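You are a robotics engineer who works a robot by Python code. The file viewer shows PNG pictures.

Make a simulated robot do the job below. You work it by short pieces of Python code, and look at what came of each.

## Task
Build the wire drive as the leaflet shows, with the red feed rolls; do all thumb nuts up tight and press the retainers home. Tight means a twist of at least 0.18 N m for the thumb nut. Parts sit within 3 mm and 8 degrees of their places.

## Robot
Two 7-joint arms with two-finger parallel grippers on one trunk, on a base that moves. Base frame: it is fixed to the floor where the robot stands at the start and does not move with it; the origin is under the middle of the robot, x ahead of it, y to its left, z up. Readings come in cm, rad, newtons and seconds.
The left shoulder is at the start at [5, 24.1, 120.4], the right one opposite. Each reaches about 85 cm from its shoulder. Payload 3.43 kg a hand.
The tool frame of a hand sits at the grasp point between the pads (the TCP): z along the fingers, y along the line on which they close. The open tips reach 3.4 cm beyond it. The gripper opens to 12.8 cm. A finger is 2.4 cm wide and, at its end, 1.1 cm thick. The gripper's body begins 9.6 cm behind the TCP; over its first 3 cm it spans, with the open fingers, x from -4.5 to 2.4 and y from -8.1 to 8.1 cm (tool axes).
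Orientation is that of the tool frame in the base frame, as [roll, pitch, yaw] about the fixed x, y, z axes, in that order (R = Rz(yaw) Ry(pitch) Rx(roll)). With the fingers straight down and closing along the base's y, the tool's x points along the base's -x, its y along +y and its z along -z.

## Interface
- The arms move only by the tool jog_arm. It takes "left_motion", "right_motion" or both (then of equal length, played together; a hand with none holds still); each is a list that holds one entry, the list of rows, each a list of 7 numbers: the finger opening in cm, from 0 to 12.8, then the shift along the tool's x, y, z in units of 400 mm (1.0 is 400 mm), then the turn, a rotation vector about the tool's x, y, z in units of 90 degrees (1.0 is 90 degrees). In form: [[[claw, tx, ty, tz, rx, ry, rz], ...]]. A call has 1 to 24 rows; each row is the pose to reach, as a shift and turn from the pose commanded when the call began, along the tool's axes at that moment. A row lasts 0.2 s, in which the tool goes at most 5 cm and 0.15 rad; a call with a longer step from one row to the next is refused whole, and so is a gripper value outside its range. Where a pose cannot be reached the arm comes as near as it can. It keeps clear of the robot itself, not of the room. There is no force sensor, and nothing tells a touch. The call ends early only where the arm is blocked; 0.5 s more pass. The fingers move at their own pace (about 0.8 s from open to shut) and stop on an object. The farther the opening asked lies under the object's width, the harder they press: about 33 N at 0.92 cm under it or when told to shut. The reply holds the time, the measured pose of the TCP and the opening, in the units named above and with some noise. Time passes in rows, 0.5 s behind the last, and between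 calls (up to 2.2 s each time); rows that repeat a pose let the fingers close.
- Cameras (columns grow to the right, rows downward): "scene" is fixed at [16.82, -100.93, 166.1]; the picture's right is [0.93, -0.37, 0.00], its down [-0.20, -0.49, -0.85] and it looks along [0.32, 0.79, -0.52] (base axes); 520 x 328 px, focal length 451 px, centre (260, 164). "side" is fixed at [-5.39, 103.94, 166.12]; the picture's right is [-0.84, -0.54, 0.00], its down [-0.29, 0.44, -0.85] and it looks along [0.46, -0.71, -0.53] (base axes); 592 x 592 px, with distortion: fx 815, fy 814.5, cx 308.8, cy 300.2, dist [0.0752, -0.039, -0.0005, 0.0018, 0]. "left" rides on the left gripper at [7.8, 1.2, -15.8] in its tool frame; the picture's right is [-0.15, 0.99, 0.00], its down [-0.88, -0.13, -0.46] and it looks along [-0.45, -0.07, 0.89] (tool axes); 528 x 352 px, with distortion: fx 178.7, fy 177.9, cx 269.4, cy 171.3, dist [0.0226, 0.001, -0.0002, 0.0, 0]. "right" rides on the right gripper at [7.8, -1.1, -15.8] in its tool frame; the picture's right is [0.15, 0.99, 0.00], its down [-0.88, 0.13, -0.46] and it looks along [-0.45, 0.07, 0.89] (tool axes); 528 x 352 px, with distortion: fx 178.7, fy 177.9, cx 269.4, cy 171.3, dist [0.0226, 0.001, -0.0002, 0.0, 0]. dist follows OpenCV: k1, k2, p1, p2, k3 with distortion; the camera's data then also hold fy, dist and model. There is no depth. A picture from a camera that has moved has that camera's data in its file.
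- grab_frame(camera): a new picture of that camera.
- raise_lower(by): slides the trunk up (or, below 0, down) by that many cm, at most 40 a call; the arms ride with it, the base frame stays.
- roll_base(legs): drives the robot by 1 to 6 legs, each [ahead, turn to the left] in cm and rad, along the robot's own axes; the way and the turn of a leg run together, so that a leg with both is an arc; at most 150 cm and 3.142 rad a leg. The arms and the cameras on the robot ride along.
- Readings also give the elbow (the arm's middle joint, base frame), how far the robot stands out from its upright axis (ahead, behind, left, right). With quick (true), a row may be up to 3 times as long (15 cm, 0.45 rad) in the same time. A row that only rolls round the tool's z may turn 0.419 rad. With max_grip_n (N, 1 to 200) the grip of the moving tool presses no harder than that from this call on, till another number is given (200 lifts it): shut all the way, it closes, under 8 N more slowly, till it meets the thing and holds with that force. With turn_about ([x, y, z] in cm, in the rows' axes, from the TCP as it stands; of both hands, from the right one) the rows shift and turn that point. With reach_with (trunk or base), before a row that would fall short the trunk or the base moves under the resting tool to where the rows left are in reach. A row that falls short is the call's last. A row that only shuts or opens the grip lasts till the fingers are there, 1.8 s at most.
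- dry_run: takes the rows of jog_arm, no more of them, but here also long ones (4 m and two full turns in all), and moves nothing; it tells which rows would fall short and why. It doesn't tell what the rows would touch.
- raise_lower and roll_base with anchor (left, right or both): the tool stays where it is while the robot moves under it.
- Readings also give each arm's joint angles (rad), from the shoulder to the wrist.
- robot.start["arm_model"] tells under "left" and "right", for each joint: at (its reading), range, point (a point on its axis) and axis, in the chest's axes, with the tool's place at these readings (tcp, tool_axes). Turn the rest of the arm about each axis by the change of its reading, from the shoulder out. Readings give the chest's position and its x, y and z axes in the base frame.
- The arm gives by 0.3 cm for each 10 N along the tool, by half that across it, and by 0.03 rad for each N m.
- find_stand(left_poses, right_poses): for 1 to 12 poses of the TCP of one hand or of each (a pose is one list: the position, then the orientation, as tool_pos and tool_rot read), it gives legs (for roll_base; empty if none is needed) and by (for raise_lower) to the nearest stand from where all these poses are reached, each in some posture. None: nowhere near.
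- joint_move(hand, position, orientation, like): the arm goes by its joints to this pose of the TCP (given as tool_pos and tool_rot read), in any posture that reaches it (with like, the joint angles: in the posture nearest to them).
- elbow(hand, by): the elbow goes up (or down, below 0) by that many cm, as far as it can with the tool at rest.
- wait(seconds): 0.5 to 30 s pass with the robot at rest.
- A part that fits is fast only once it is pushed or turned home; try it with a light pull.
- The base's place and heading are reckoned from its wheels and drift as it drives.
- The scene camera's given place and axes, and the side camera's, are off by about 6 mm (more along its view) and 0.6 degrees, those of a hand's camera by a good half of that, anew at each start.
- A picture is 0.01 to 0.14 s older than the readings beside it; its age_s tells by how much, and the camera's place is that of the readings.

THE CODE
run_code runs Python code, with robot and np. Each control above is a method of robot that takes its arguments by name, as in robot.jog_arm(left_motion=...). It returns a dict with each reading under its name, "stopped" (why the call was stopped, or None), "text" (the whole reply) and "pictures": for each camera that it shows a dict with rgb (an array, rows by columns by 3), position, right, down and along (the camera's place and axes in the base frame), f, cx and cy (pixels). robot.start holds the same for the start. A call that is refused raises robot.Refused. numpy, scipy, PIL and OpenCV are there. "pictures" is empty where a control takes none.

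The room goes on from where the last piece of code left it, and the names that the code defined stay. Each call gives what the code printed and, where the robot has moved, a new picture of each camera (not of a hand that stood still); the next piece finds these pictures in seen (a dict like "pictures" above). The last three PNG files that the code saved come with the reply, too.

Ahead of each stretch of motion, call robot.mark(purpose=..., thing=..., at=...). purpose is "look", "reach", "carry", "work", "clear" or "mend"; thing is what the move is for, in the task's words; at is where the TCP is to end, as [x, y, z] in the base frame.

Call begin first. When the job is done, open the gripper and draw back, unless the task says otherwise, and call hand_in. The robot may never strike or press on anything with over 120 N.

Request:
begin()

```text
The code runs in /workdir/runs/start0.
t: 0.0
left_tool_pos: [45.27, 29.2, 113.44]
left_tool_rot: [-3.141, 0.001, -3.139]
left_finger_gap: 12.8
left_joint angles: [-0.747, 2.297, 0.962, 1.669, 2.084, -1.583, 0.663]
left_elbow: [20.62, 46.13, 135.62]
right_tool_pos: [29.98, -5.1, 121.78]
right_tool_rot: [3.14, -0.001, -3.141]
right_finger_gap: 12.8
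right_joint angles: [1.936, 0.311, -1.093, 1.84, -1.031, 2.0, -1.405]
right_elbow: [32.85, -31.94, 131.9]
trunk travel left (down, up): [-37.5, 2.6]
robot x, y, heading: [-0.05, -0.02, -0.002]
stands out: [50.2, 28.0, 53.6, 38.2]
chest position: [0.07, -0.07, 120.26]
chest axes: [[1.0, 0.0, 0.0], [0.0, 1.0, 0.0], [0.0, 0.0, 1.0]]
at 0 s; pictures: scene, right, left, side
```

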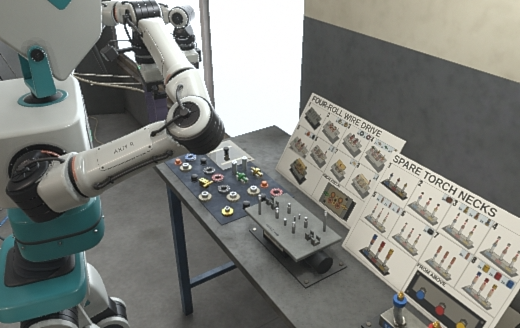

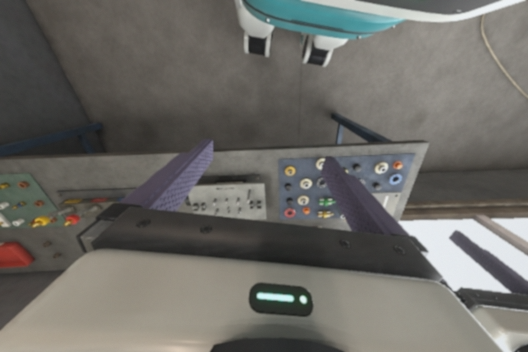

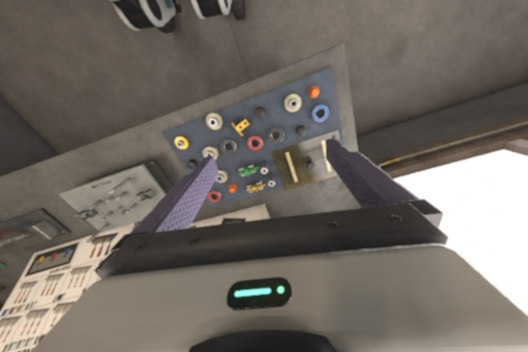

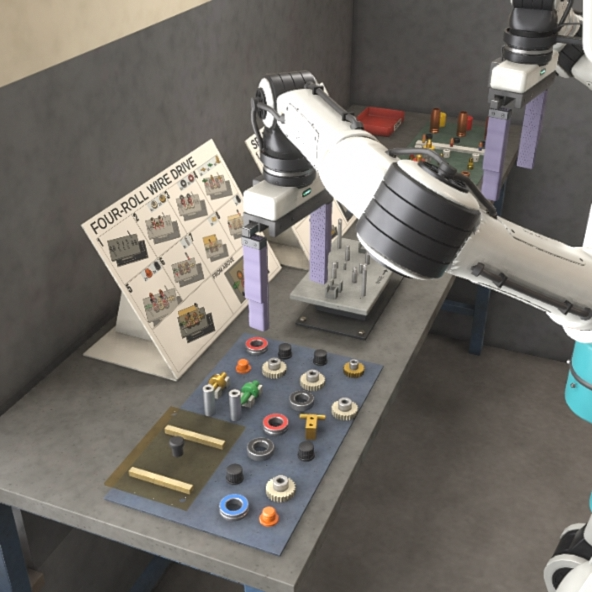

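```python
from PIL import Image
import cv2, json
print(robot.start.keys())
for k,v in robot.start['pictures'].items():
    print(k,{a:(b if a!='rgb' else b.shape) for a,b in v.items()})
print(robot.start['arm_model'])
def crop(img,box,s,name):
    im=Image.fromarray(img).crop(box); im=im.resize((int(im.width*s),int(im.height*s)),Image.LANCZOS); im.save(name); return im
P=robot.start['pictures']
crop(P['side']['rgb'],(70,130,290,390),4.5,'a.png')
crop(P['scene']['rgb'],(270,85,410,235),7,'b.png')
crop(P['side']['rgb'],(90,320,400,570),4,'c.png')
```

```text
dict_keys(['stopped', 'text', 't', 'left_tool_pos', 'left_tool_rot', 'left_finger_gap', 'left_joint angles', 'left_elbow', 'right_tool_pos', 'right_tool_rot', 'right_finger_gap', 'right_joint angles', 'right_elbow', 'trunk travel left (down, up)', 'robot x, y, heading', 'stands out', 'chest position', 'chest axes', 'pictures', 'arm_model'])
scene {'position': array([  16.82, -100.93,  166.1 ]), 'right': array([ 0.928 , -0.3725,  0.    ]), 'down': array([-0.1955, -0.4871, -0.8512]), 'along': array([ 0.3171,  0.79  , -0.5248]), 'f': 450.6, 'cx': 260.0, 'cy': 164.0, 'age_s': 0.041, 'rgb': (328, 520, 3)}
right {'position': array([ 22.19,  -6.2 , 137.67]), 'right': array([-0.1475,  0.9891,  0.0017]), 'down': array([0.8804, 0.1305, 0.4559]), 'along': array([ 0.4508,  0.0687, -0.89  ]), 'f': 178.7, 'cx': 269.4, 'cy': 171.3, 'fy': 177.9, 'dist': array([ 0.0226,  0.001 , -0.0002,  0.    ,  0.    ]), 'model': 'radial', 'age_s': 0.048, 'rgb': (352, 528, 3)}
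left {'position': array([ 37.58,  30.16, 129.13]), 'right': array([1.462e-01, 9.892e-01, 7.000e-04]), 'down': array([ 0.8796, -0.1304,  0.4575]), 'along': array([ 0.4526, -0.0662, -0.8893]), 'f': 178.7, 'cx': 269.4, 'cy': 171.3, 'fy': 177.9, 'dist': array([ 0.0226,  0.001 , -0.0002,  0.    ,  0.    ]), 'model': 'radial', 'age_s': 0.023, 'rgb': (352, 528, 3)}
side {'position': array([ -5.39, 103.94, 166.12]), 'right': array([-0.8402, -0.5422,  0.    ]), 'down': array([-0.2866,  0.4441, -0.8489]), 'along': array([ 0.4603, -0.7133, -0.5286]), 'f': 815.0, 'cx': 308.8, 'cy': 300.2, 'fy': 814.5, 'dist': array([ 0.0752, -0.039 , -0.0005,  0.0018,  0.    ]), 'model': 'radial', 'age_s': 0.042, 'rgb': (592, 592, 3)}
{'left': {'at': [-0.747, 2.29668, 0.96133, 1.66819, 2.08322, -1.58371, 0.66305], 'range': [[-1.15192, 2.96706], [-0.40143, 2.56563], [-2.56563, 2.56563], [0.03491, 2.51327], [-2.86234, 2.86234], [-2.00713, 2.00713], [-3.00197, 3.00197]], 'point': [[5.0, 17.68, 0.0], [5.0, 24.12, 0.0], [9.19, 31.07, 4.53], [20.66, 46.21, 15.22], [29.29, 41.7, 16.33], [45.38, 29.16, 16.6], [45.38, 29.16, 11.1]], 'axis': [[0.0, -1.0, 0.0], [0.7337, 0.0, -0.6795], [-0.451, -0.7479, -0.487], [0.3107, 0.3799, -0.8713], [-0.7889, 0.6144, -0.0134], [-0.6145, -0.7889, -0.0003], [-0.0006, 0.0, 1.0]], 'slides': [False, False, False, False, False, False, False], 'tcp': [45.4, 29.16, -7.0], 'tool_axes': [[-1.0, -0.0013, -0.0006], [-0.0013, 1.0, 0.0], [0.0006, 0.0, -1.0]]}, 'right': {'at': [1.93505, 0.30997, -1.09223, 1.83888, -1.03184, 2.00085, -1.40482], 'range': [[-1.15192, 2.96706], [-0.40143, 2.56563], [-2.56563, 2.56563], [0.03491, 2.51327], [-2.86234, 2.86234], [-2.00713, 2.00713], [-3.00197, 3.00197]], 'point': [[5.0, -17.67, 0.0], [5.0, -24.11, 0.0], [13.28, -26.95, 3.15], [32.76, -31.88, 11.57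], [33.09, -23.42, 16.52], [30.03, -5.14, 25.04], [30.03, -5.13, 19.54]], 'axis': [[0.0, -1.0, 0.0], [0.3562, 0.0, -0.9344], [0.8899, -0.305, 0.3392], [-0.4474, -0.4386, 0.7794], [-0.15, 0.896, 0.418], [-0.9863, -0.1649, -0.0005], [0.0003, 0.0013, -1.0]], 'slides': [False, False, False, False, False, False, False], 'tcp': [30.03, -5.11, 1.44], 'tool_axes': [[-1.0, 0.0002, -0.0003], [0.0002, 1.0, 0.0013], [0.0003, 0.0013, -1.0]]}}
at 0 s; pictures: a.png, b.png, c.png
```

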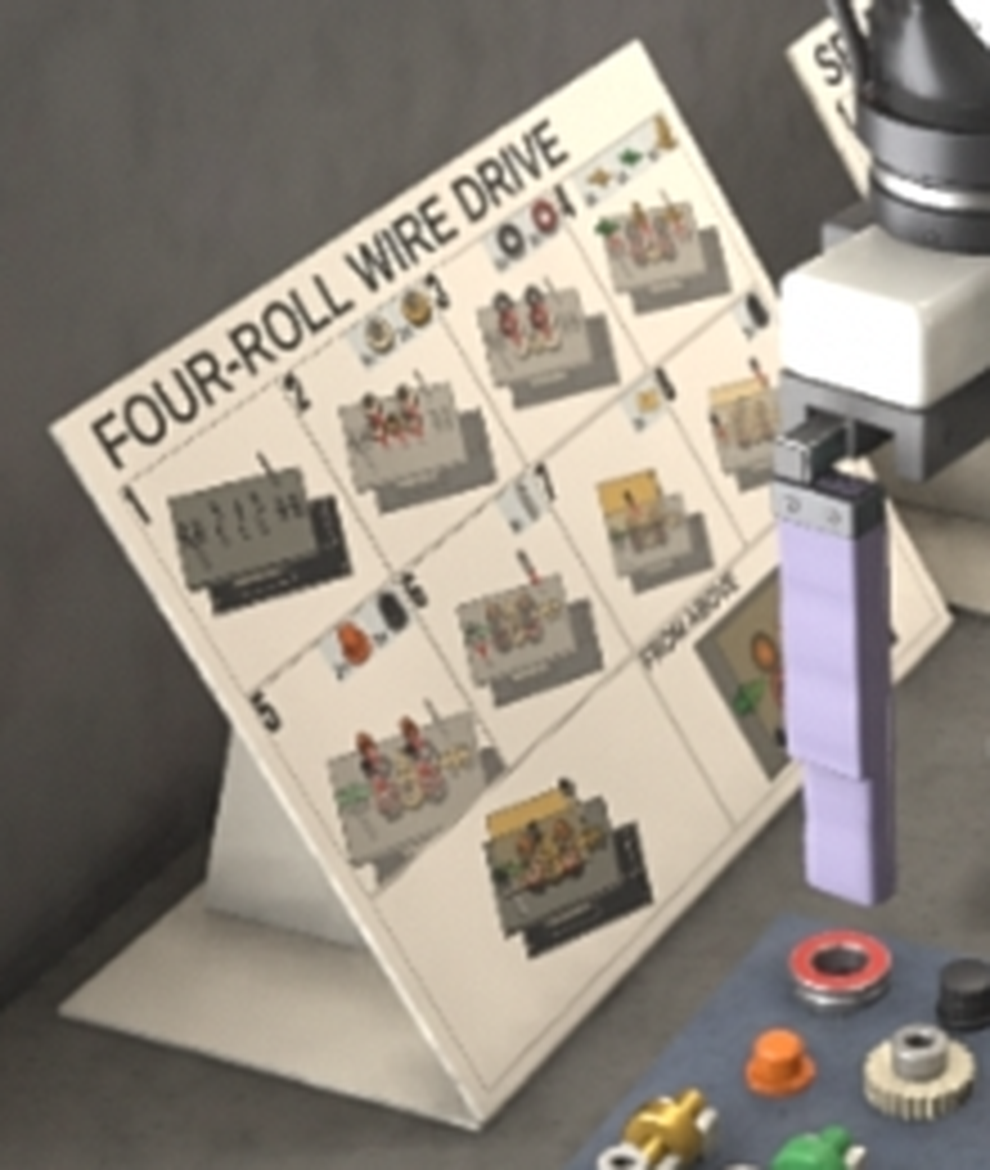

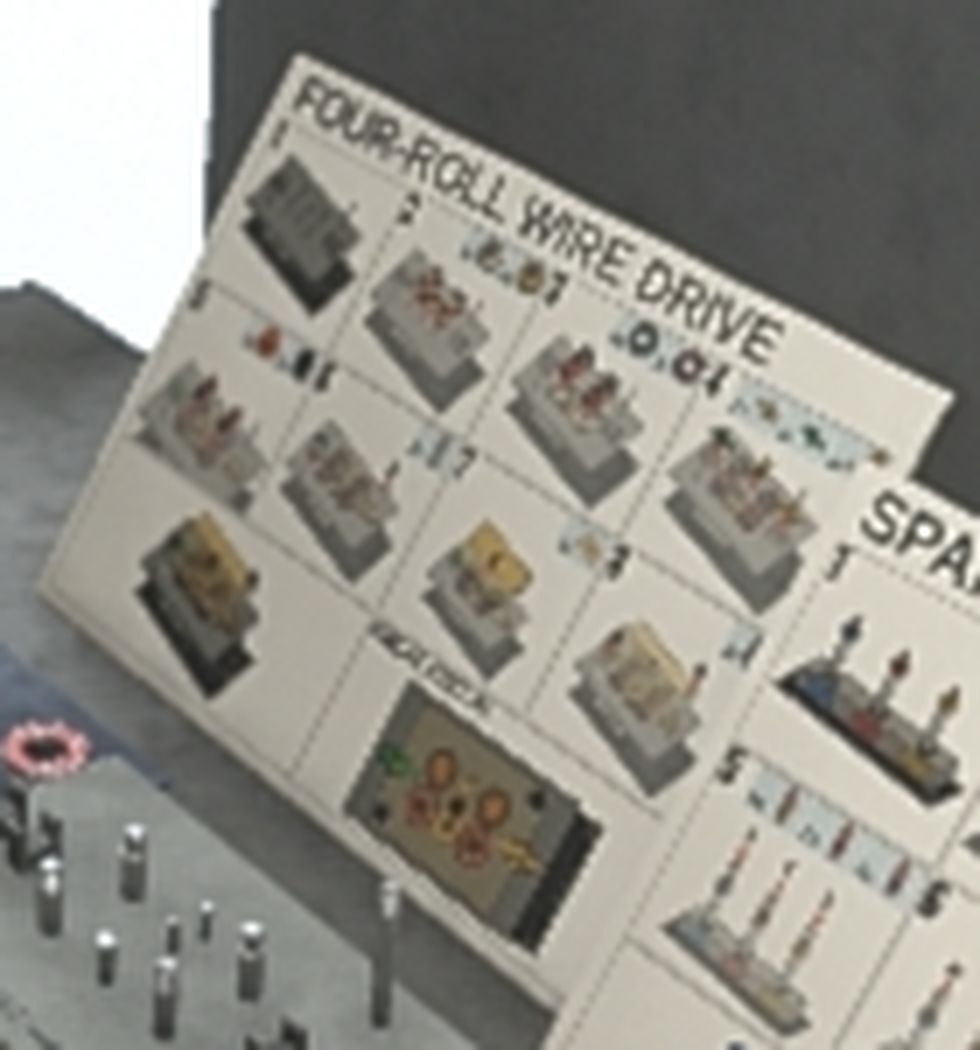

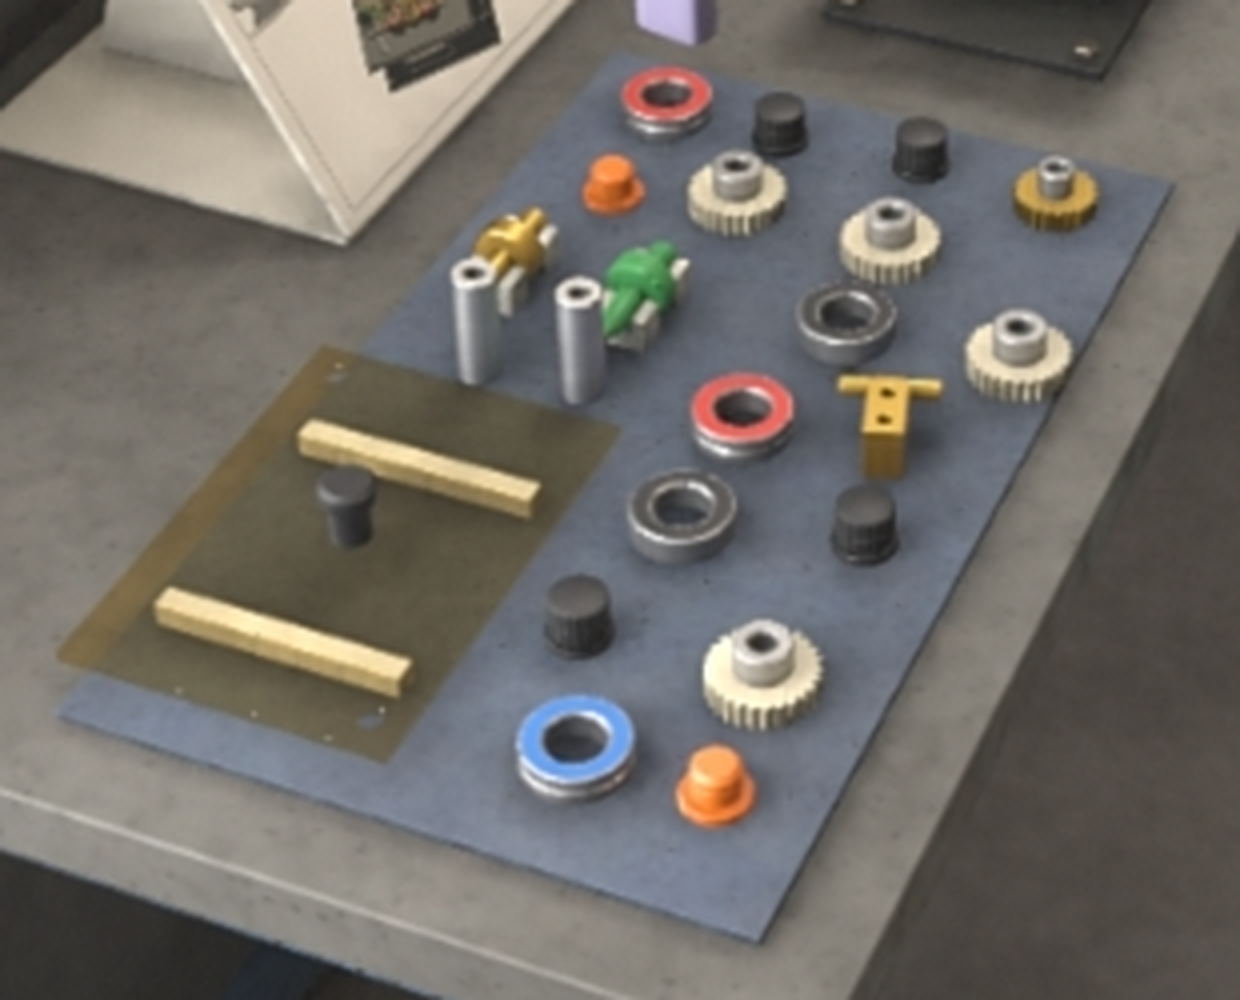

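```python
def avg(cam,n=8):
    fr=[robot.grab_frame(camera=cam) for i in range(n)]
    p=dict(fr[-1]['pictures'][cam])
    p['rgbf']=np.mean([f['pictures'][cam]['rgb'].astype(np.float32) for f in fr],0)
    p['rgb']=np.clip(p['rgbf']+.5,0,255).astype(np.uint8)
    return p
r=robot.grab_frame(camera='side'); print(r['text'])
S0={c:avg(c,10) for c in ['side','scene','left','right']}
crop(S0['scene']['rgb'],(160,135,360,295),6,'a.png')
crop(S0['left']['rgb'],(40,50,370,260),4,'b.png')
crop(S0['right']['rgb'],(150,140,430,250),5,'c.png')
print(robot.grab_frame(camera='side')['t'])
```

```text
taken
Traceback (most recent call last):
  File "code2", line 13, in <module>
    print(robot.grab_frame(camera='side')['t'])
          ~~~~~~~~~~~~~~~~~~~~~~~~~~~~~~~^^^^^
KeyError: 't'
at 0 s; pictures: a.png, b.png, c.png
```

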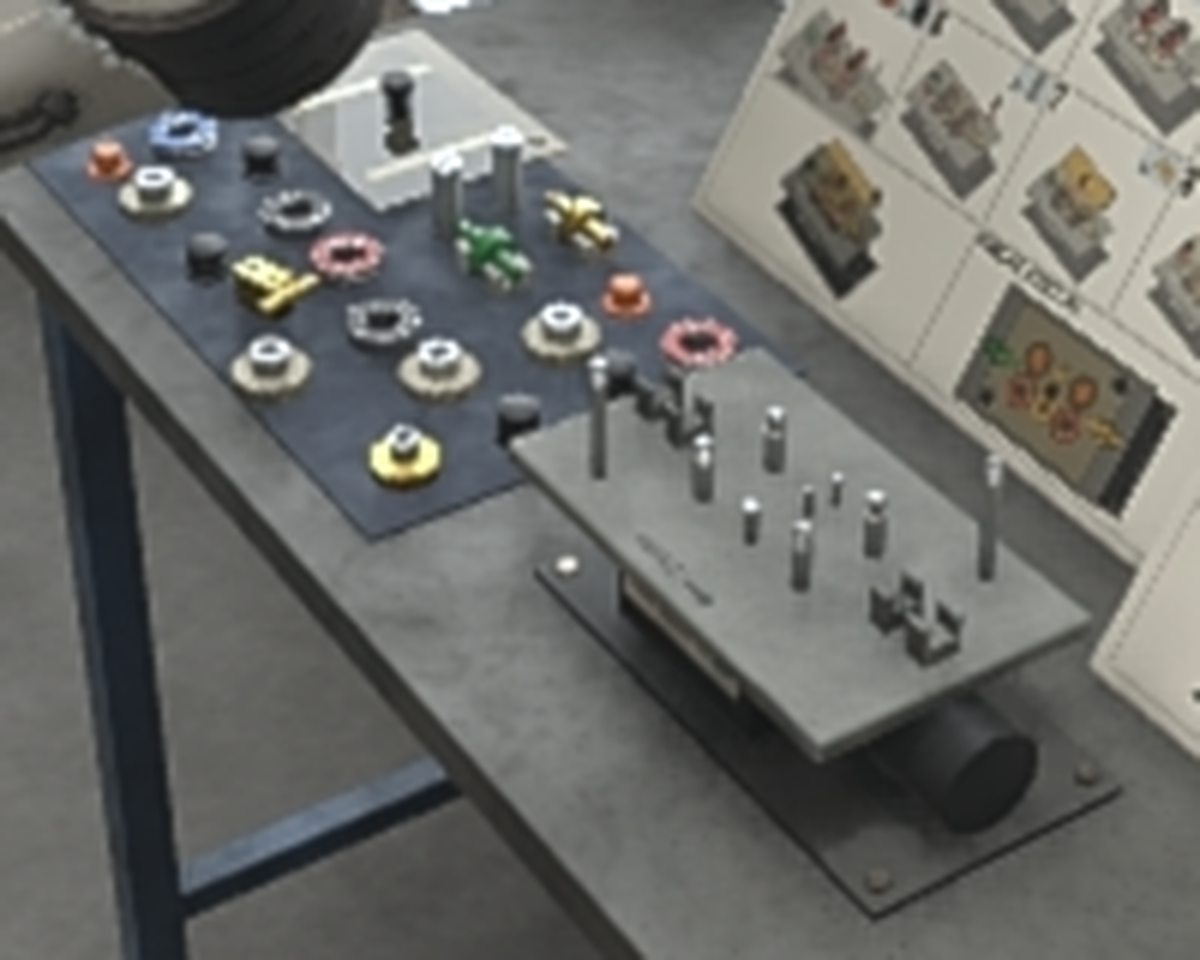

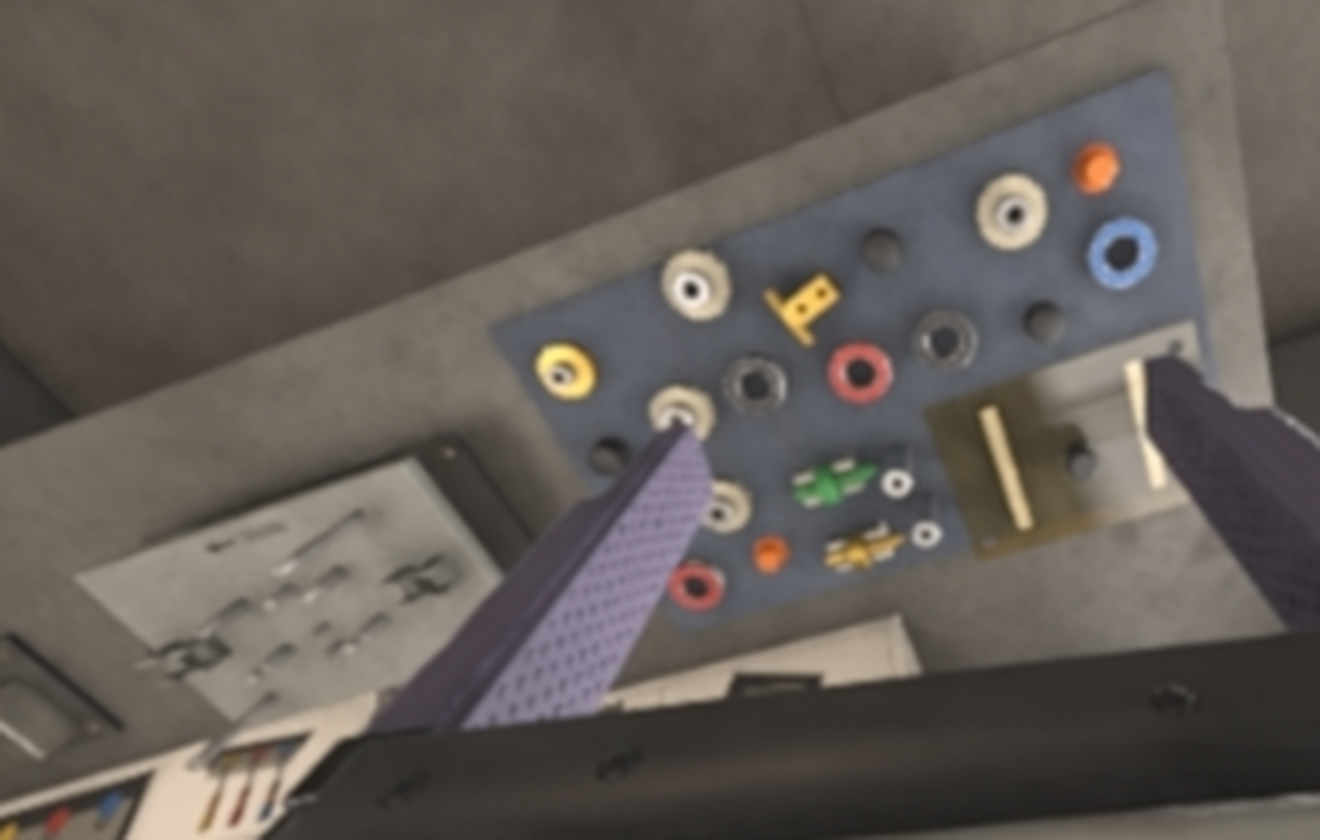

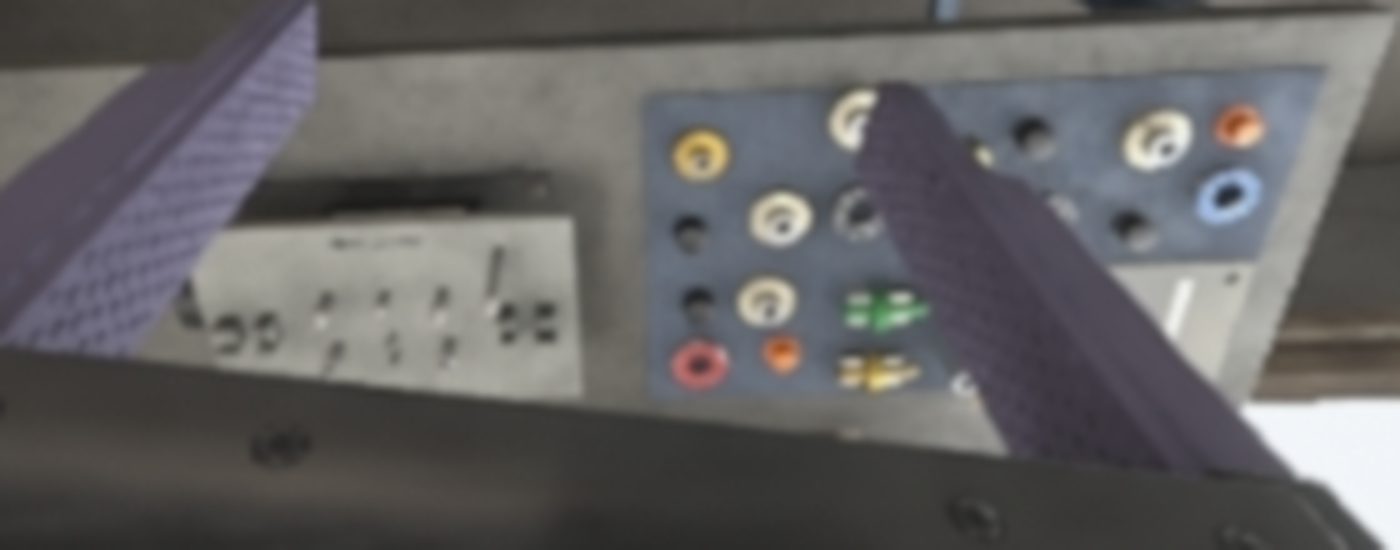

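```python
from scipy.spatial.transform import Rotation as Rot
from scipy.optimize import least_squares
def K_of(p): return np.array([[p['f'],0,p['cx']],[0,p.get('fy',p['f']),p['cy']],[0,0,1.]])
def D_of(p): return np.array(p.get('dist',np.zeros(5)),float)
def Rc_of(p):
    M=np.array([p['right'],p['down'],p['along']],float).T
    U,_,Vt=np.linalg.svd(M); return U@Vt
def ray(p,u,v):
    n=cv2.undistortPoints(np.array([[[u,v]]],float),K_of(p),D_of(p))[0,0]
    d=Rc_of(p)@np.array([n[0],n[1],1.]); return d/np.linalg.norm(d)
def proj(p,X):
    X=np.atleast_2d(np.array(X,float)); c=(X-p['position'])@Rc_of(p)
    x=c[:,0]/c[:,2]; y=c[:,1]/c[:,2]; k=D_of(p); r2=x*x+y*y
    g=1+k[0]*r2+k[1]*r2*r2+k[4]*r2**3
    xd=x*g+2*k[2]*x*y+k[3]*(r2+2*x*x); yd=y*g+k[2]*(r2+2*y*y)+2*k[3]*x*y
    o=np.c_[p['f']*xd+p['cx'],p.get('fy',p['f'])*yd+p['cy']]
    return o if len(o)>1 else o[0]
def onz(p,u,v,z):
    d=ray(p,u,v); return p['position']+d*(z-p['position'][2])/d[2]
def tri(obs):
    A=np.zeros((3,3));b=np.zeros(3)
    for p,(u,v) in obs:
        d=ray(p,u,v);M=np.eye(3)-np.outer(d,d);A+=M;b+=M@p['position']
    X=np.linalg.solve(A,b)
    return X,[np.round(proj(p,X)-uv,1) for p,uv in obs]
def c2p(x,y,box,s): return (box[0]+(x+.5)/s-.5, box[1]+(y+.5)/s-.5)
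sd=lambda x,y:(S0['side'],c2p(x,y,(90,320),4))
sc=lambda x,y:(S0['scene'],c2p(x,y,(160,135),6))
lf=lambda x,y:(S0['left'],c2p(x,y,(40,50),4))
rt=lambda x,y:(S0['right'],c2p(x,y,(150,140),5))
np.set_printoptions(precision=2,suppress=True,linewidth=160)
pts={'matNR':[sd(1174,184),sc(372,541),lf(490,325),rt(643,97)],
'matNL':[sd(760,941),sc(28,163),lf(1163,68),rt(1326,66)],
'pinion':[sd(1056,165),sc(405,433),lf(560,376),rt(702,162)],
'gearA':[sd(1020,323),sc(270,347),lf(690,290)],
'gearD':[sd(763,638),sc(154,177),lf(1015,214),rt(1168,149)],
'redfar':[sd(667,93),sc(699,340),lf(695,586),rt(699,366)],
'blue':[sd(576,738),sc(183,129),lf(1124,254),rt(1229,196)],
'sp1':[sd(579,291),sc(447,163),lf(897,483)],
'sp2':[sd(474,272),sc(507,137),lf(927,534)],
'plNL':[sc(509,444),lf(413,457),rt(572,216)],
'plNR':[sc(820,751),lf(74,577)],
}
for k,v in pts.items(): print(k,*tri(v))
# leaflet corners
sdL=lambda x,y:(S0['side'],c2p(x,y,(70,130),4.5)); scL=lambda x,y:(S0['scene'],c2p(x,y,(270,85),7))
LC={}
for k,v in {'TL':[sdL(50,428),scL(298,54)],'TR':[sdL(638,38),scL(953,395)],'BL':[sdL(481,1128),scL(38,590)]}.items():
    LC[k]=tri(v)[0];print(k,*tri(v))
```

```text
matNR [45.63  0.2  80.98] [array([2.4, 0.8]), array([ 1.6, -1.6]), array([ 1.2, -0.5]), array([-0.7, -0.4])]
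matNL [37.16 44.46 80.58] [array([2.6, 5.3]), array([ 0.1, -3.1]), array([-0.6,  0.1]), array([-3.4,  0. ])]
pinion [48.96  4.79 83.44] [array([2.5, 1.1]), array([ 1.5, -1.4]), array([ 0.9, -0.9]), array([-0.6,  0.1])]
gearA [44.83 14.66 83.28] [array([3. , 1.5]), array([ 1.9, -1.1]), array([ 0.3, -0.7])]
gearD [43.35 35.14 83.24] [array([2.6, 4.2]), array([ 1.1, -2.7]), array([-0.1, -0.5]), array([-2.1, -0.4])]
redfar [67.    8.32 82.49] [array([2.2, 0.8]), array([ 2. , -2.1]), array([ 0.8, -1.4]), array([-0.5, -0.5])]
blue [46.72 41.75 82.2 ] [array([2.1, 4.3]), array([ 1.1, -2.7]), array([-0.4, -1. ]), array([-2.1, -0.3])]
sp1 [58.7  25.44 85.85] [array([2.5, 2.9]), array([ 2.1, -1.9]), array([-0.5, -1.3])]
sp2 [62.86 26.85 85.95] [array([2.2, 2.9]), array([ 2., -2.]), array([-0.6, -1.5])]
plNL [51.48 -3.68 88.  ] [array([ 1.4, -1.4]), array([ 0.4, -1.3]), array([-0.5, -0.8])]
plNR [ 56.01 -28.56  88.58] [array([ 2.2, -1.5]), array([-0.4, -2.4])]
TL [ 87.36  25.8  107.05] [array([3.5, 5.1]), array([ 1.5, -2.4])]
TR [ 94.3  -15.45 107.31] [array([1.5, 2.4]), array([ 1.1, -1.7])]
BL [72.91 23.16 80.79] [array([2.9, 3. ]), array([ 1.4, -1.5])]
at 0 s; pictures: none, as the robot has not moved
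```

```python
def rect_leaf(p,quad,W=1400,H=1000):
    dst=np.float32([[0,0],[W,0],[W,H],[0,H]])
    Hm=cv2.getPerspectiveTransform(np.float32(quad),dst)
    return np.clip(cv2.warpPerspective(p['rgbf'],Hm,(W,H),flags=cv2.INTER_LANCZOS4),0,255).astype(np.uint8)
BR=LC['TR']+LC['BL']-LC['TL']; print(BR,proj(S0['side'],BR),proj(S0['scene'],BR), np.linalg.norm(LC['TR']-LC['TL']),np.linalg.norm(LC['BL']-LC['TL']))
q1=[sdL(50,428)[1],sdL(638,38)[1],sdL(953,622)[1],sdL(481,1128)[1]]
q2=[scL(298,54)[1],scL(953,395)[1],proj(S0['scene'],BR)+[-1,1.5],scL(38,590)[1]]
Image.fromarray(rect_leaf(S0['side'],q1)).save('a.png')
Image.fromarray(rect_leaf(S0['scene'],q2)).save('b.png')
```

```text
[ 79.85 -18.09  81.05] [282.81 269.71] [355.74 232.33] 41.82867824690407 30.092156924010688
at 0 s; pictures: a.png, b.png
```

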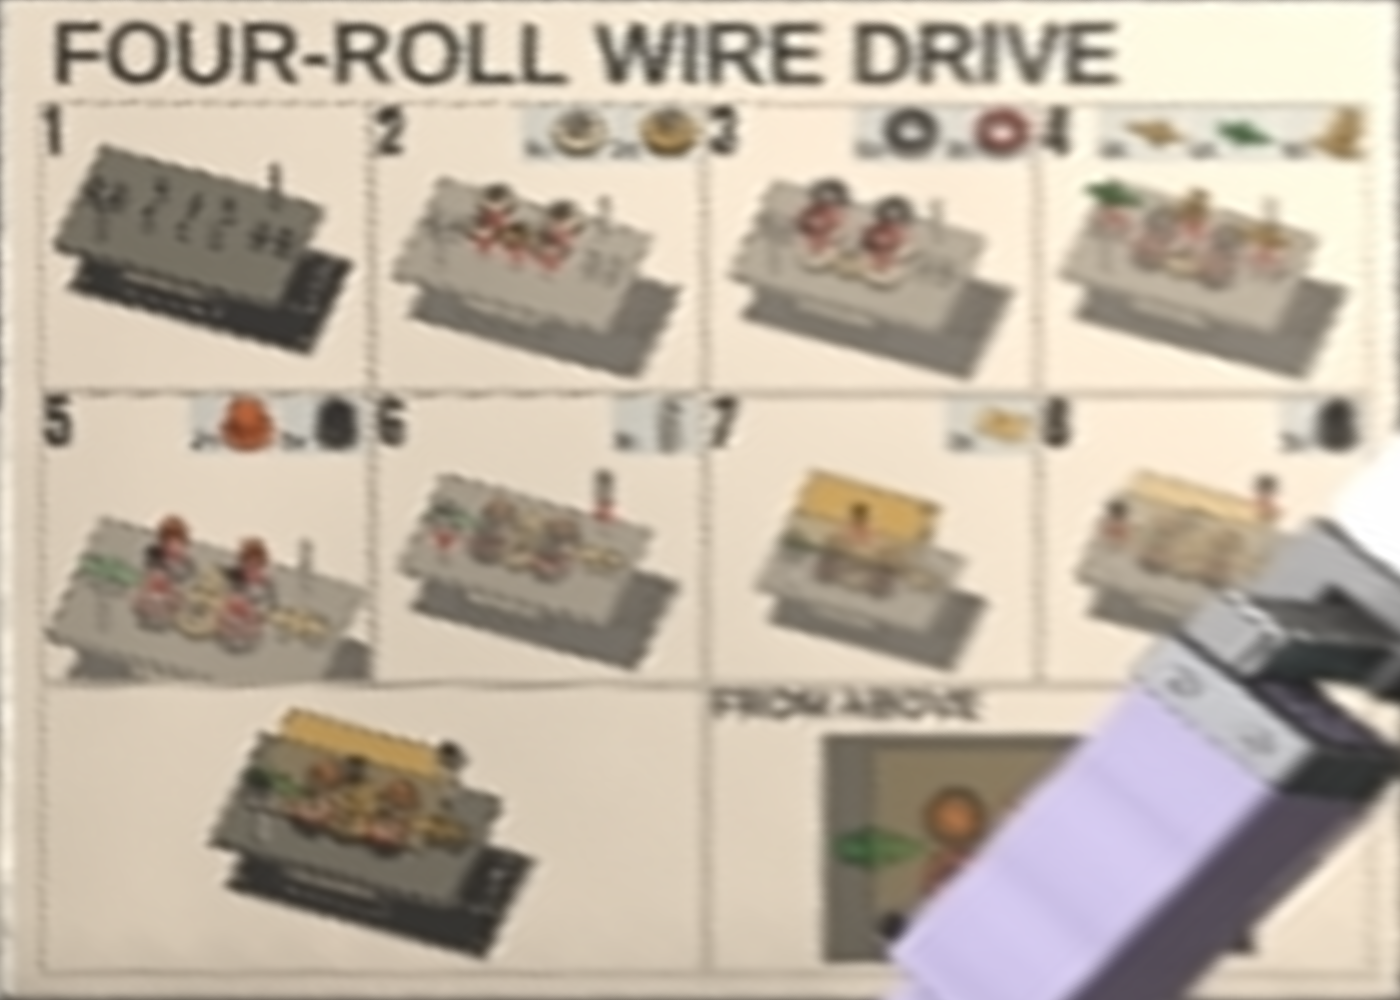

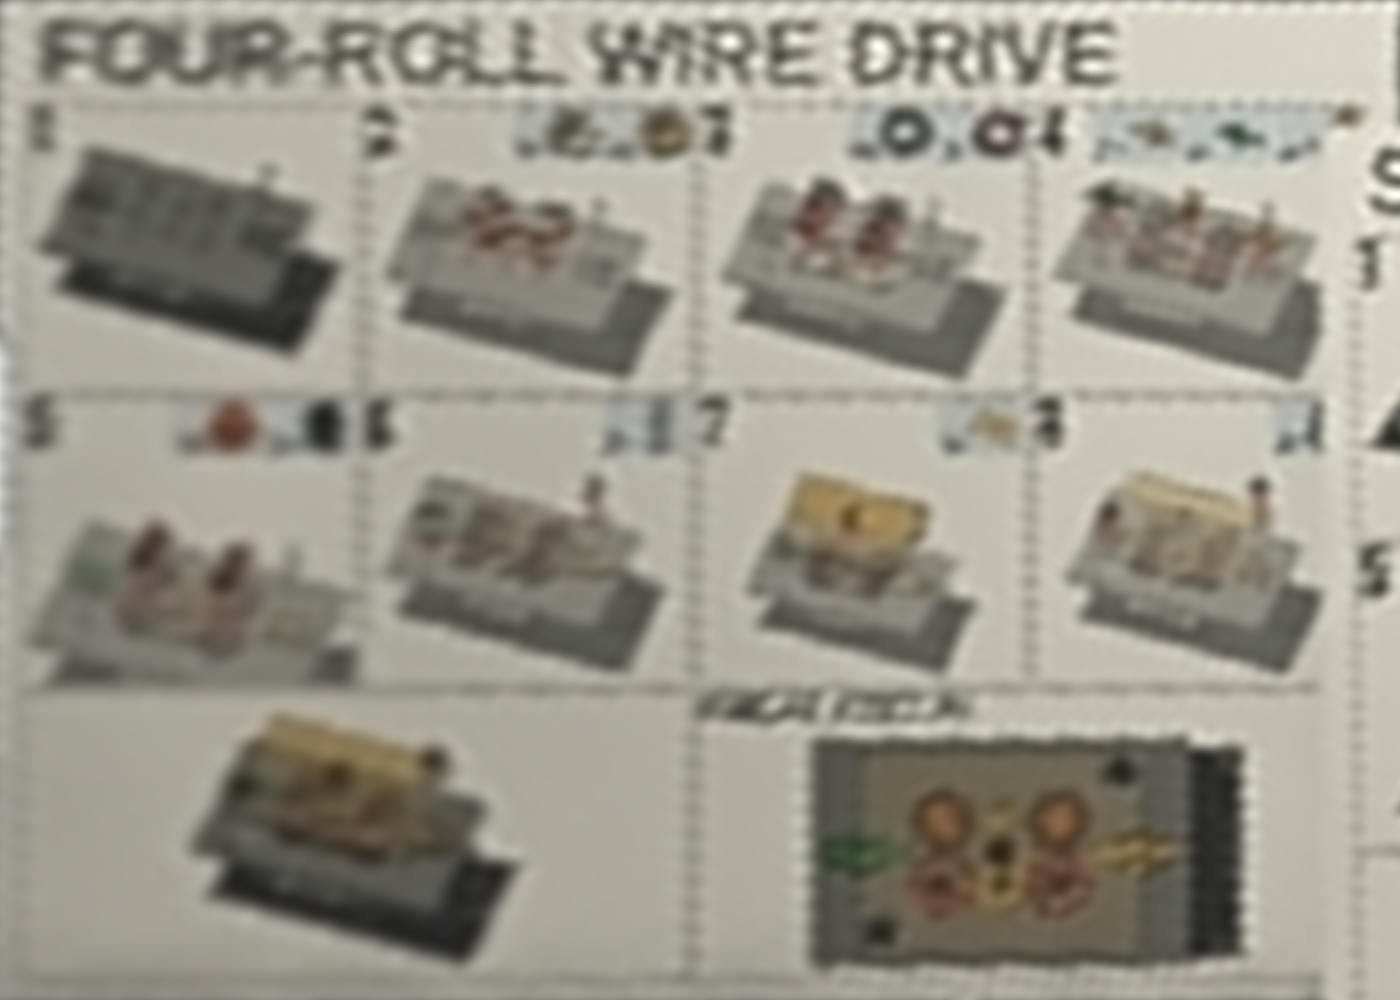

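```python
crop(S0['scene']['rgb'],(0,80,260,328),4,'a.png')
crop(S0['side']['rgb'],(380,180,592,592),2.5,'b.png')
crop(S0['right']['rgb'],(0,0,528,200),2.5,'c.png')
def axisdist(p,u,v):
    d=ray(p,u,v);o=p['position'];t=-(o[:2]@d[:2])/(d[:2]@d[:2]);X=o+t*d;return np.hypot(*X[:2]).round(1),X
for uv in [(103,215),(100,250),(88,140),(105,285),(130,322)]: print('scene',uv,axisdist(S0['scene'],*uv))
for uv in [(567,380),(575,345),(548,565)]: print('side',uv,axisdist(S0['side'],*uv))
for uv in [(258,55),(317,65)]: print(onz(S0['right'],*uv,8))
print('edge',[onz(S0['right'],*uv,80.8) for uv in [(0,157),(250,148),(428,141)]])
print('leg',onz(S0['scene'],188,314,0))
```

```text
scene (103, 215) (np.float64(13.5), array([13.49,  0.44, 93.27]))
scene (100, 250) (np.float64(10.7), array([10.73,  0.64, 81.92]))
scene (88, 140) (np.float64(14.0), array([ 13.99,   0.39, 115.39]))
scene (105, 285) (np.float64(9.8), array([ 9.77,  0.68, 68.87]))
scene (130, 322) (np.float64(14.1), array([14.14,  0.37, 51.32]))
side (567, 380) (np.float64(15.2), array([14.88,  2.99, 92.71]))
side (575, 345) (np.float64(15.1), array([14.79,  2.96, 98.96]))
side (548, 565) (np.float64(12.3), array([12.14,  2.09, 54.  ]))
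[ 10.19 -14.76   8.  ]
[10.   22.03  8.  ]
edge [array([ 58.71, -89.63,  80.8 ]), array([43.24, -9.53, 80.8 ]), array([32.51, 47.37, 80.8 ])]
leg [38.14 40.33  0.  ]
at 0 s; pictures: a.png, b.png, c.png
```

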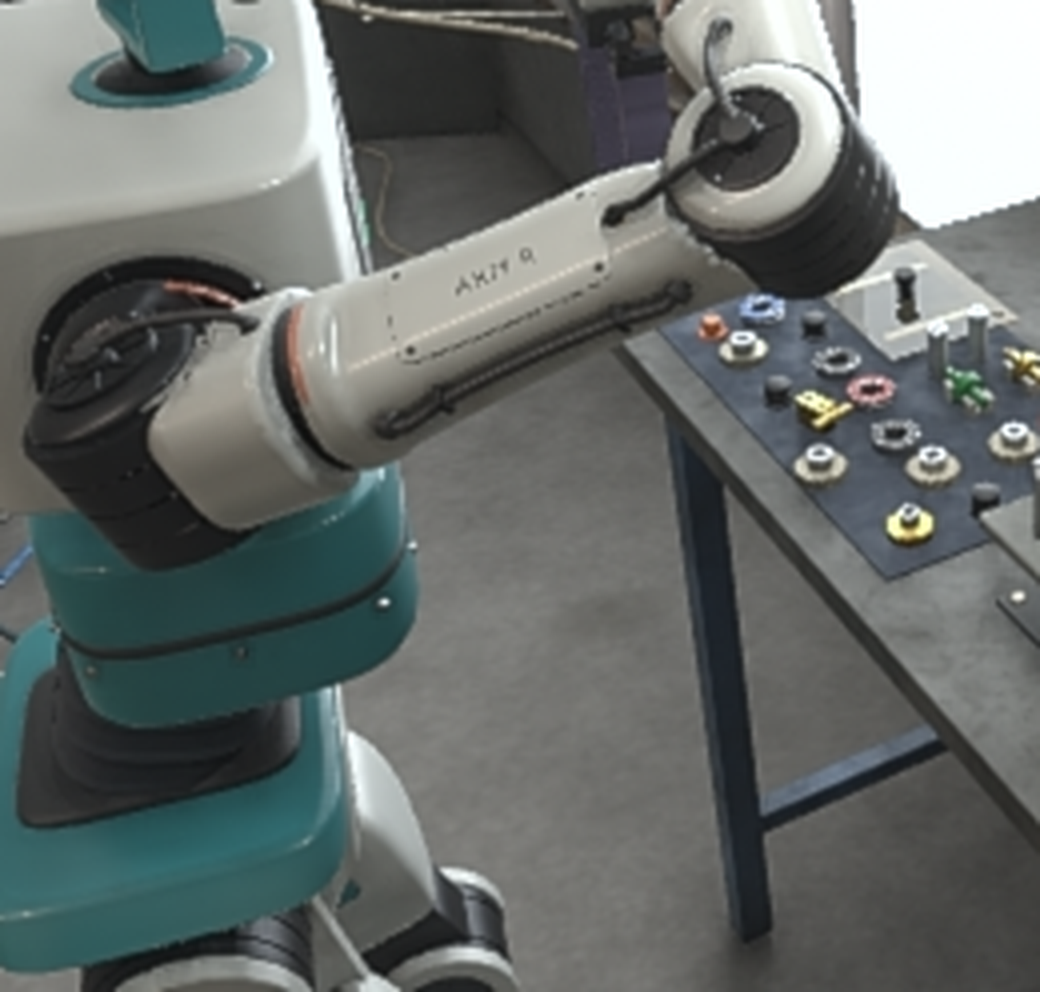

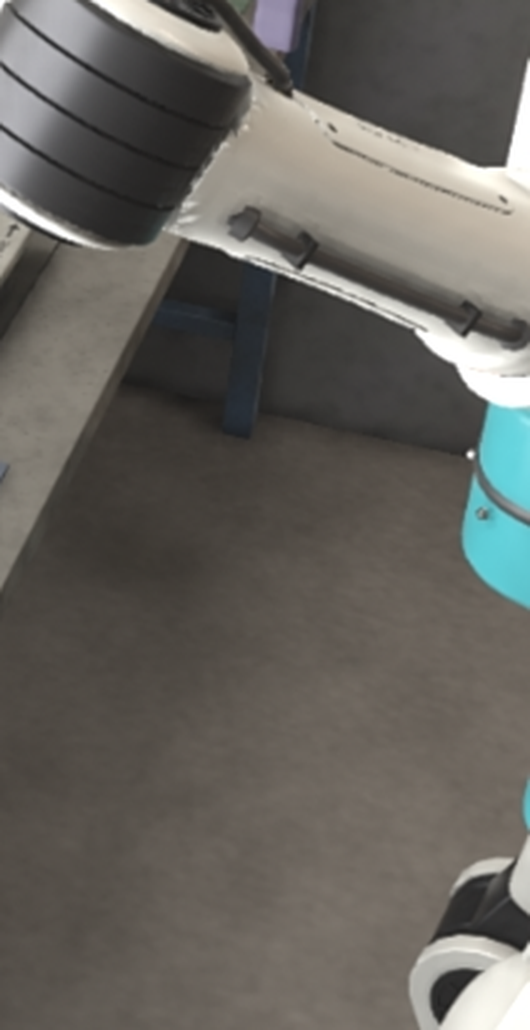

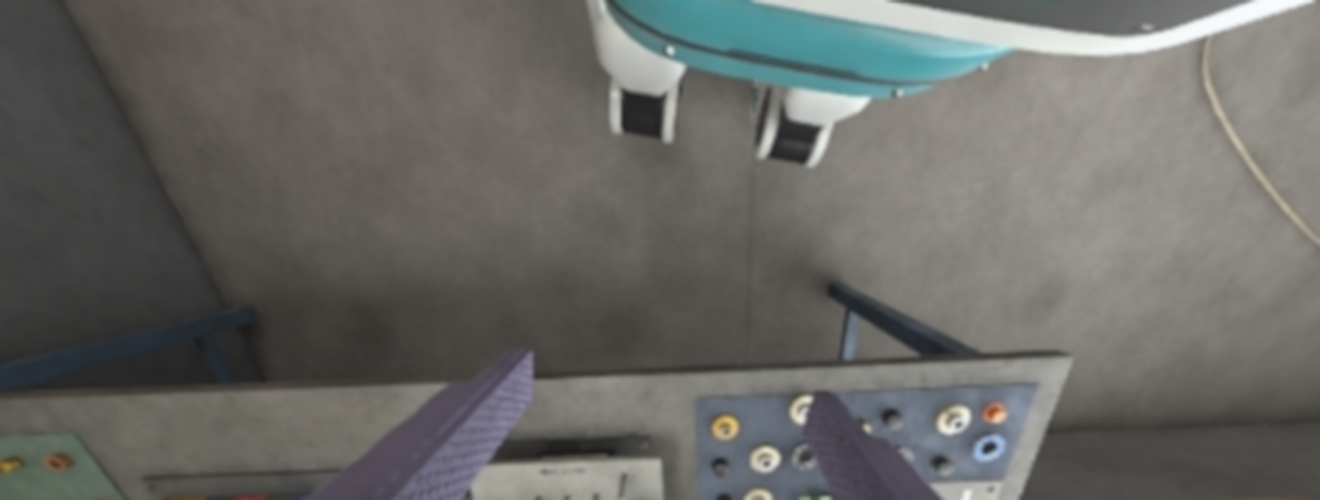

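```python
AM=robot.start['arm_model']
def fk(h,q,full=False):
    m=AM[h];R=np.eye(3);t=np.zeros(3);pts=[];axs=[]
    for i in range(7):
        a=np.array(m['axis'][i]);a=a/np.linalg.norm(a);p=np.array(m['point'][i])
        pts.append(R@p+t);axs.append(R@a)
        Ri=Rot.from_rotvec(a*(q[i]-m['at'][i])).as_matrix()
        t=t+R@(p-Ri@p);R=R@Ri
    o=(R@np.array(m['tcp'])+t,R@np.array(m['tool_axes']).T)
    return o+(np.array(pts),np.array(axs)) if full else o
def Rz(a): return Rot.from_euler('z',a).as_matrix()
RD=np.diag([-1.,1,-1])
def Rdown(yaw): return Rz(yaw)@RD
def ik(h,p,R,q0,w=0.05):
    rg=np.array(AM[h]['range']);q0=np.clip(q0,rg[:,0]+1e-3,rg[:,1]-1e-3)
    def f(q):
        a,B=fk(h,q);return np.r_[a-p,30*Rot.from_matrix(B@R.T).as_rotvec(),w*(q-q0)]
    s=least_squares(f,q0,bounds=(rg[:,0],rg[:,1]));return s.x,np.linalg.norm(s.fun[:6])
TH=np.radians(10.6)
def uw(X): return Rz(-TH)@np.array(X)
def xy(u,w,z): return Rz(TH)@np.array([u,w,z])
parts={'pinion':[sd(1056,165),sc(405,433),lf(560,376)],'gearA':[sd(1020,323),sc(270,347),lf(690,290)],'gearB':[sd(890,211),sc(438,348),lf(676,420)],
'gearC':[sd(737,164),sc(561,315),lf(714,510)],'gearD':[sd(763,638),sc(154,177),lf(1015,214)],
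'red1':[sd(667,93),sc(699,340),lf(695,586)],'red2':[sd(742,404),sc(346,255),lf(860,373)],'grey1':[sd(846,309),sc(383,320),lf(755,386)],'grey2':[sd(682,505),sc(294,209),lf(944,342)],
'ret1':[sd(613,168),sc(626,284),lf(769,554)],'ret2':[sd(716,764),sc(108,151),lf(1098,170)],
'nut1':[sd(779,107),sc(620,364)],'nut2':[sd(921,132),sc(518,405),lf(606,458)],'nut3':[sd(865,504),sc(206,243),lf(882,250)],'nut4':[sd(579,594),sc(260,147),lf(1046,323)],
'green':[sd(640,275),sc(494,252),lf(831,485)],'brass':[sd(510,243),sc(579,215),lf(858,553)],'T':[sd(885,405),sc(260,270),lf(812,303)],
'sp1':[sd(579,291),sc(447,163),lf(897,483)],'sp2':[sd(474,272),sc(507,137),lf(927,534)],'knob':[sd(346,482),sc(397,80),lf(1084,462)]}
P0={k:tri(v)[0] for k,v in parts.items()}
pins={'studNL':[sc(598,364),lf(283,570),rt(492,308)],'studFR':[sc(994,460),lf(200,765)],'NL':[sc(703,441),lf(307,596),rt(440,316)],'NR':[sc(802,526),lf(203,633),rt(321,320)],'FL':[sc(776,411),lf(335,650)],'FR':[sc(876,497),lf(255,675)],'mid':[sc(751,505),lf(268,605),rt(381,311)]}
P0.update({k:tri(v)[0] for k,v in pins.items()})
for k,v in P0.items(): print(k,v,uw(v))
```

```text
pinion [49.01  4.66 83.39] [49.03 -4.44 83.39]
gearA [44.83 14.66 83.28] [46.76  6.16 83.28]
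gearB [53.13 11.25 83.34] [54.29  1.29 83.34]
gearC [60.41 11.9  83.26] [61.56  0.58 83.26]
gearD [43.44 34.9  82.95] [49.12 26.32 82.95]
red1 [67.01  8.2  82.39] [67.37 -4.26 82.39]
red2 [51.99 23.88 82.04] [55.49 13.91 82.04]
grey1 [51.84 16.68 82.12] [54.02  6.86 82.12]
grey2 [50.66 29.82 81.97] [55.28 19.99 81.97]
ret1 [65.22 14.51 82.54] [66.77  2.26 82.54]
ret2 [41.82 40.07 82.23] [48.48 31.7  82.23]
nut1 [61.67  7.15 82.76] [61.94 -4.31 82.76]
nut2 [55.37  5.35 83.  ] [55.41 -4.93 83.  ]
nut3 [44.39 26.76 82.79] [48.55 18.14 82.79]
nut4 [50.39 36.43 82.67] [56.23 26.54 82.67]
green [59.68 20.27 82.72] [62.39  8.95 82.72]
brass [65.37 21.47 83.07] [68.21  9.08 83.07]
T [46.53 22.02 83.37] [49.79 13.08 83.37]
sp1 [58.7  25.44 85.85] [62.37 14.2  85.85]
sp2 [62.86 26.85 85.95] [66.73 14.82 85.95]
knob [59.74 38.07 84.65] [65.72 26.43 84.65]
studNL [54.4  -7.94 94.91] [ 52.01 -17.81  94.91]
studFR [ 67.51 -21.12  94.97] [ 62.47 -33.18  94.97]
NL [ 58.11 -11.23  91.68] [ 55.05 -21.72  91.68]
NR [ 59.55 -18.64  91.85] [ 55.1  -29.27  91.85]
FL [ 61.88 -11.26  92.27] [ 58.75 -22.45  92.27]
FR [ 63.53 -18.03  91.71] [ 59.13 -29.4   91.71]
mid [ 58.9  -15.09  90.69] [ 55.12 -25.66  90.69]
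at 0 s; pictures: none, as the robot has not moved
```

```python
crop(S0['scene']['rgb'],(320,228,520,328),5,'a.png')
crop(S0['left']['rgb'],(0,170,140,290),7,'b.png')
crop(S0['right']['rgb'],(0,160,160,280),6,'c.png')
```

```text
at 0 s; pictures: a.png, b.png, c.png
```

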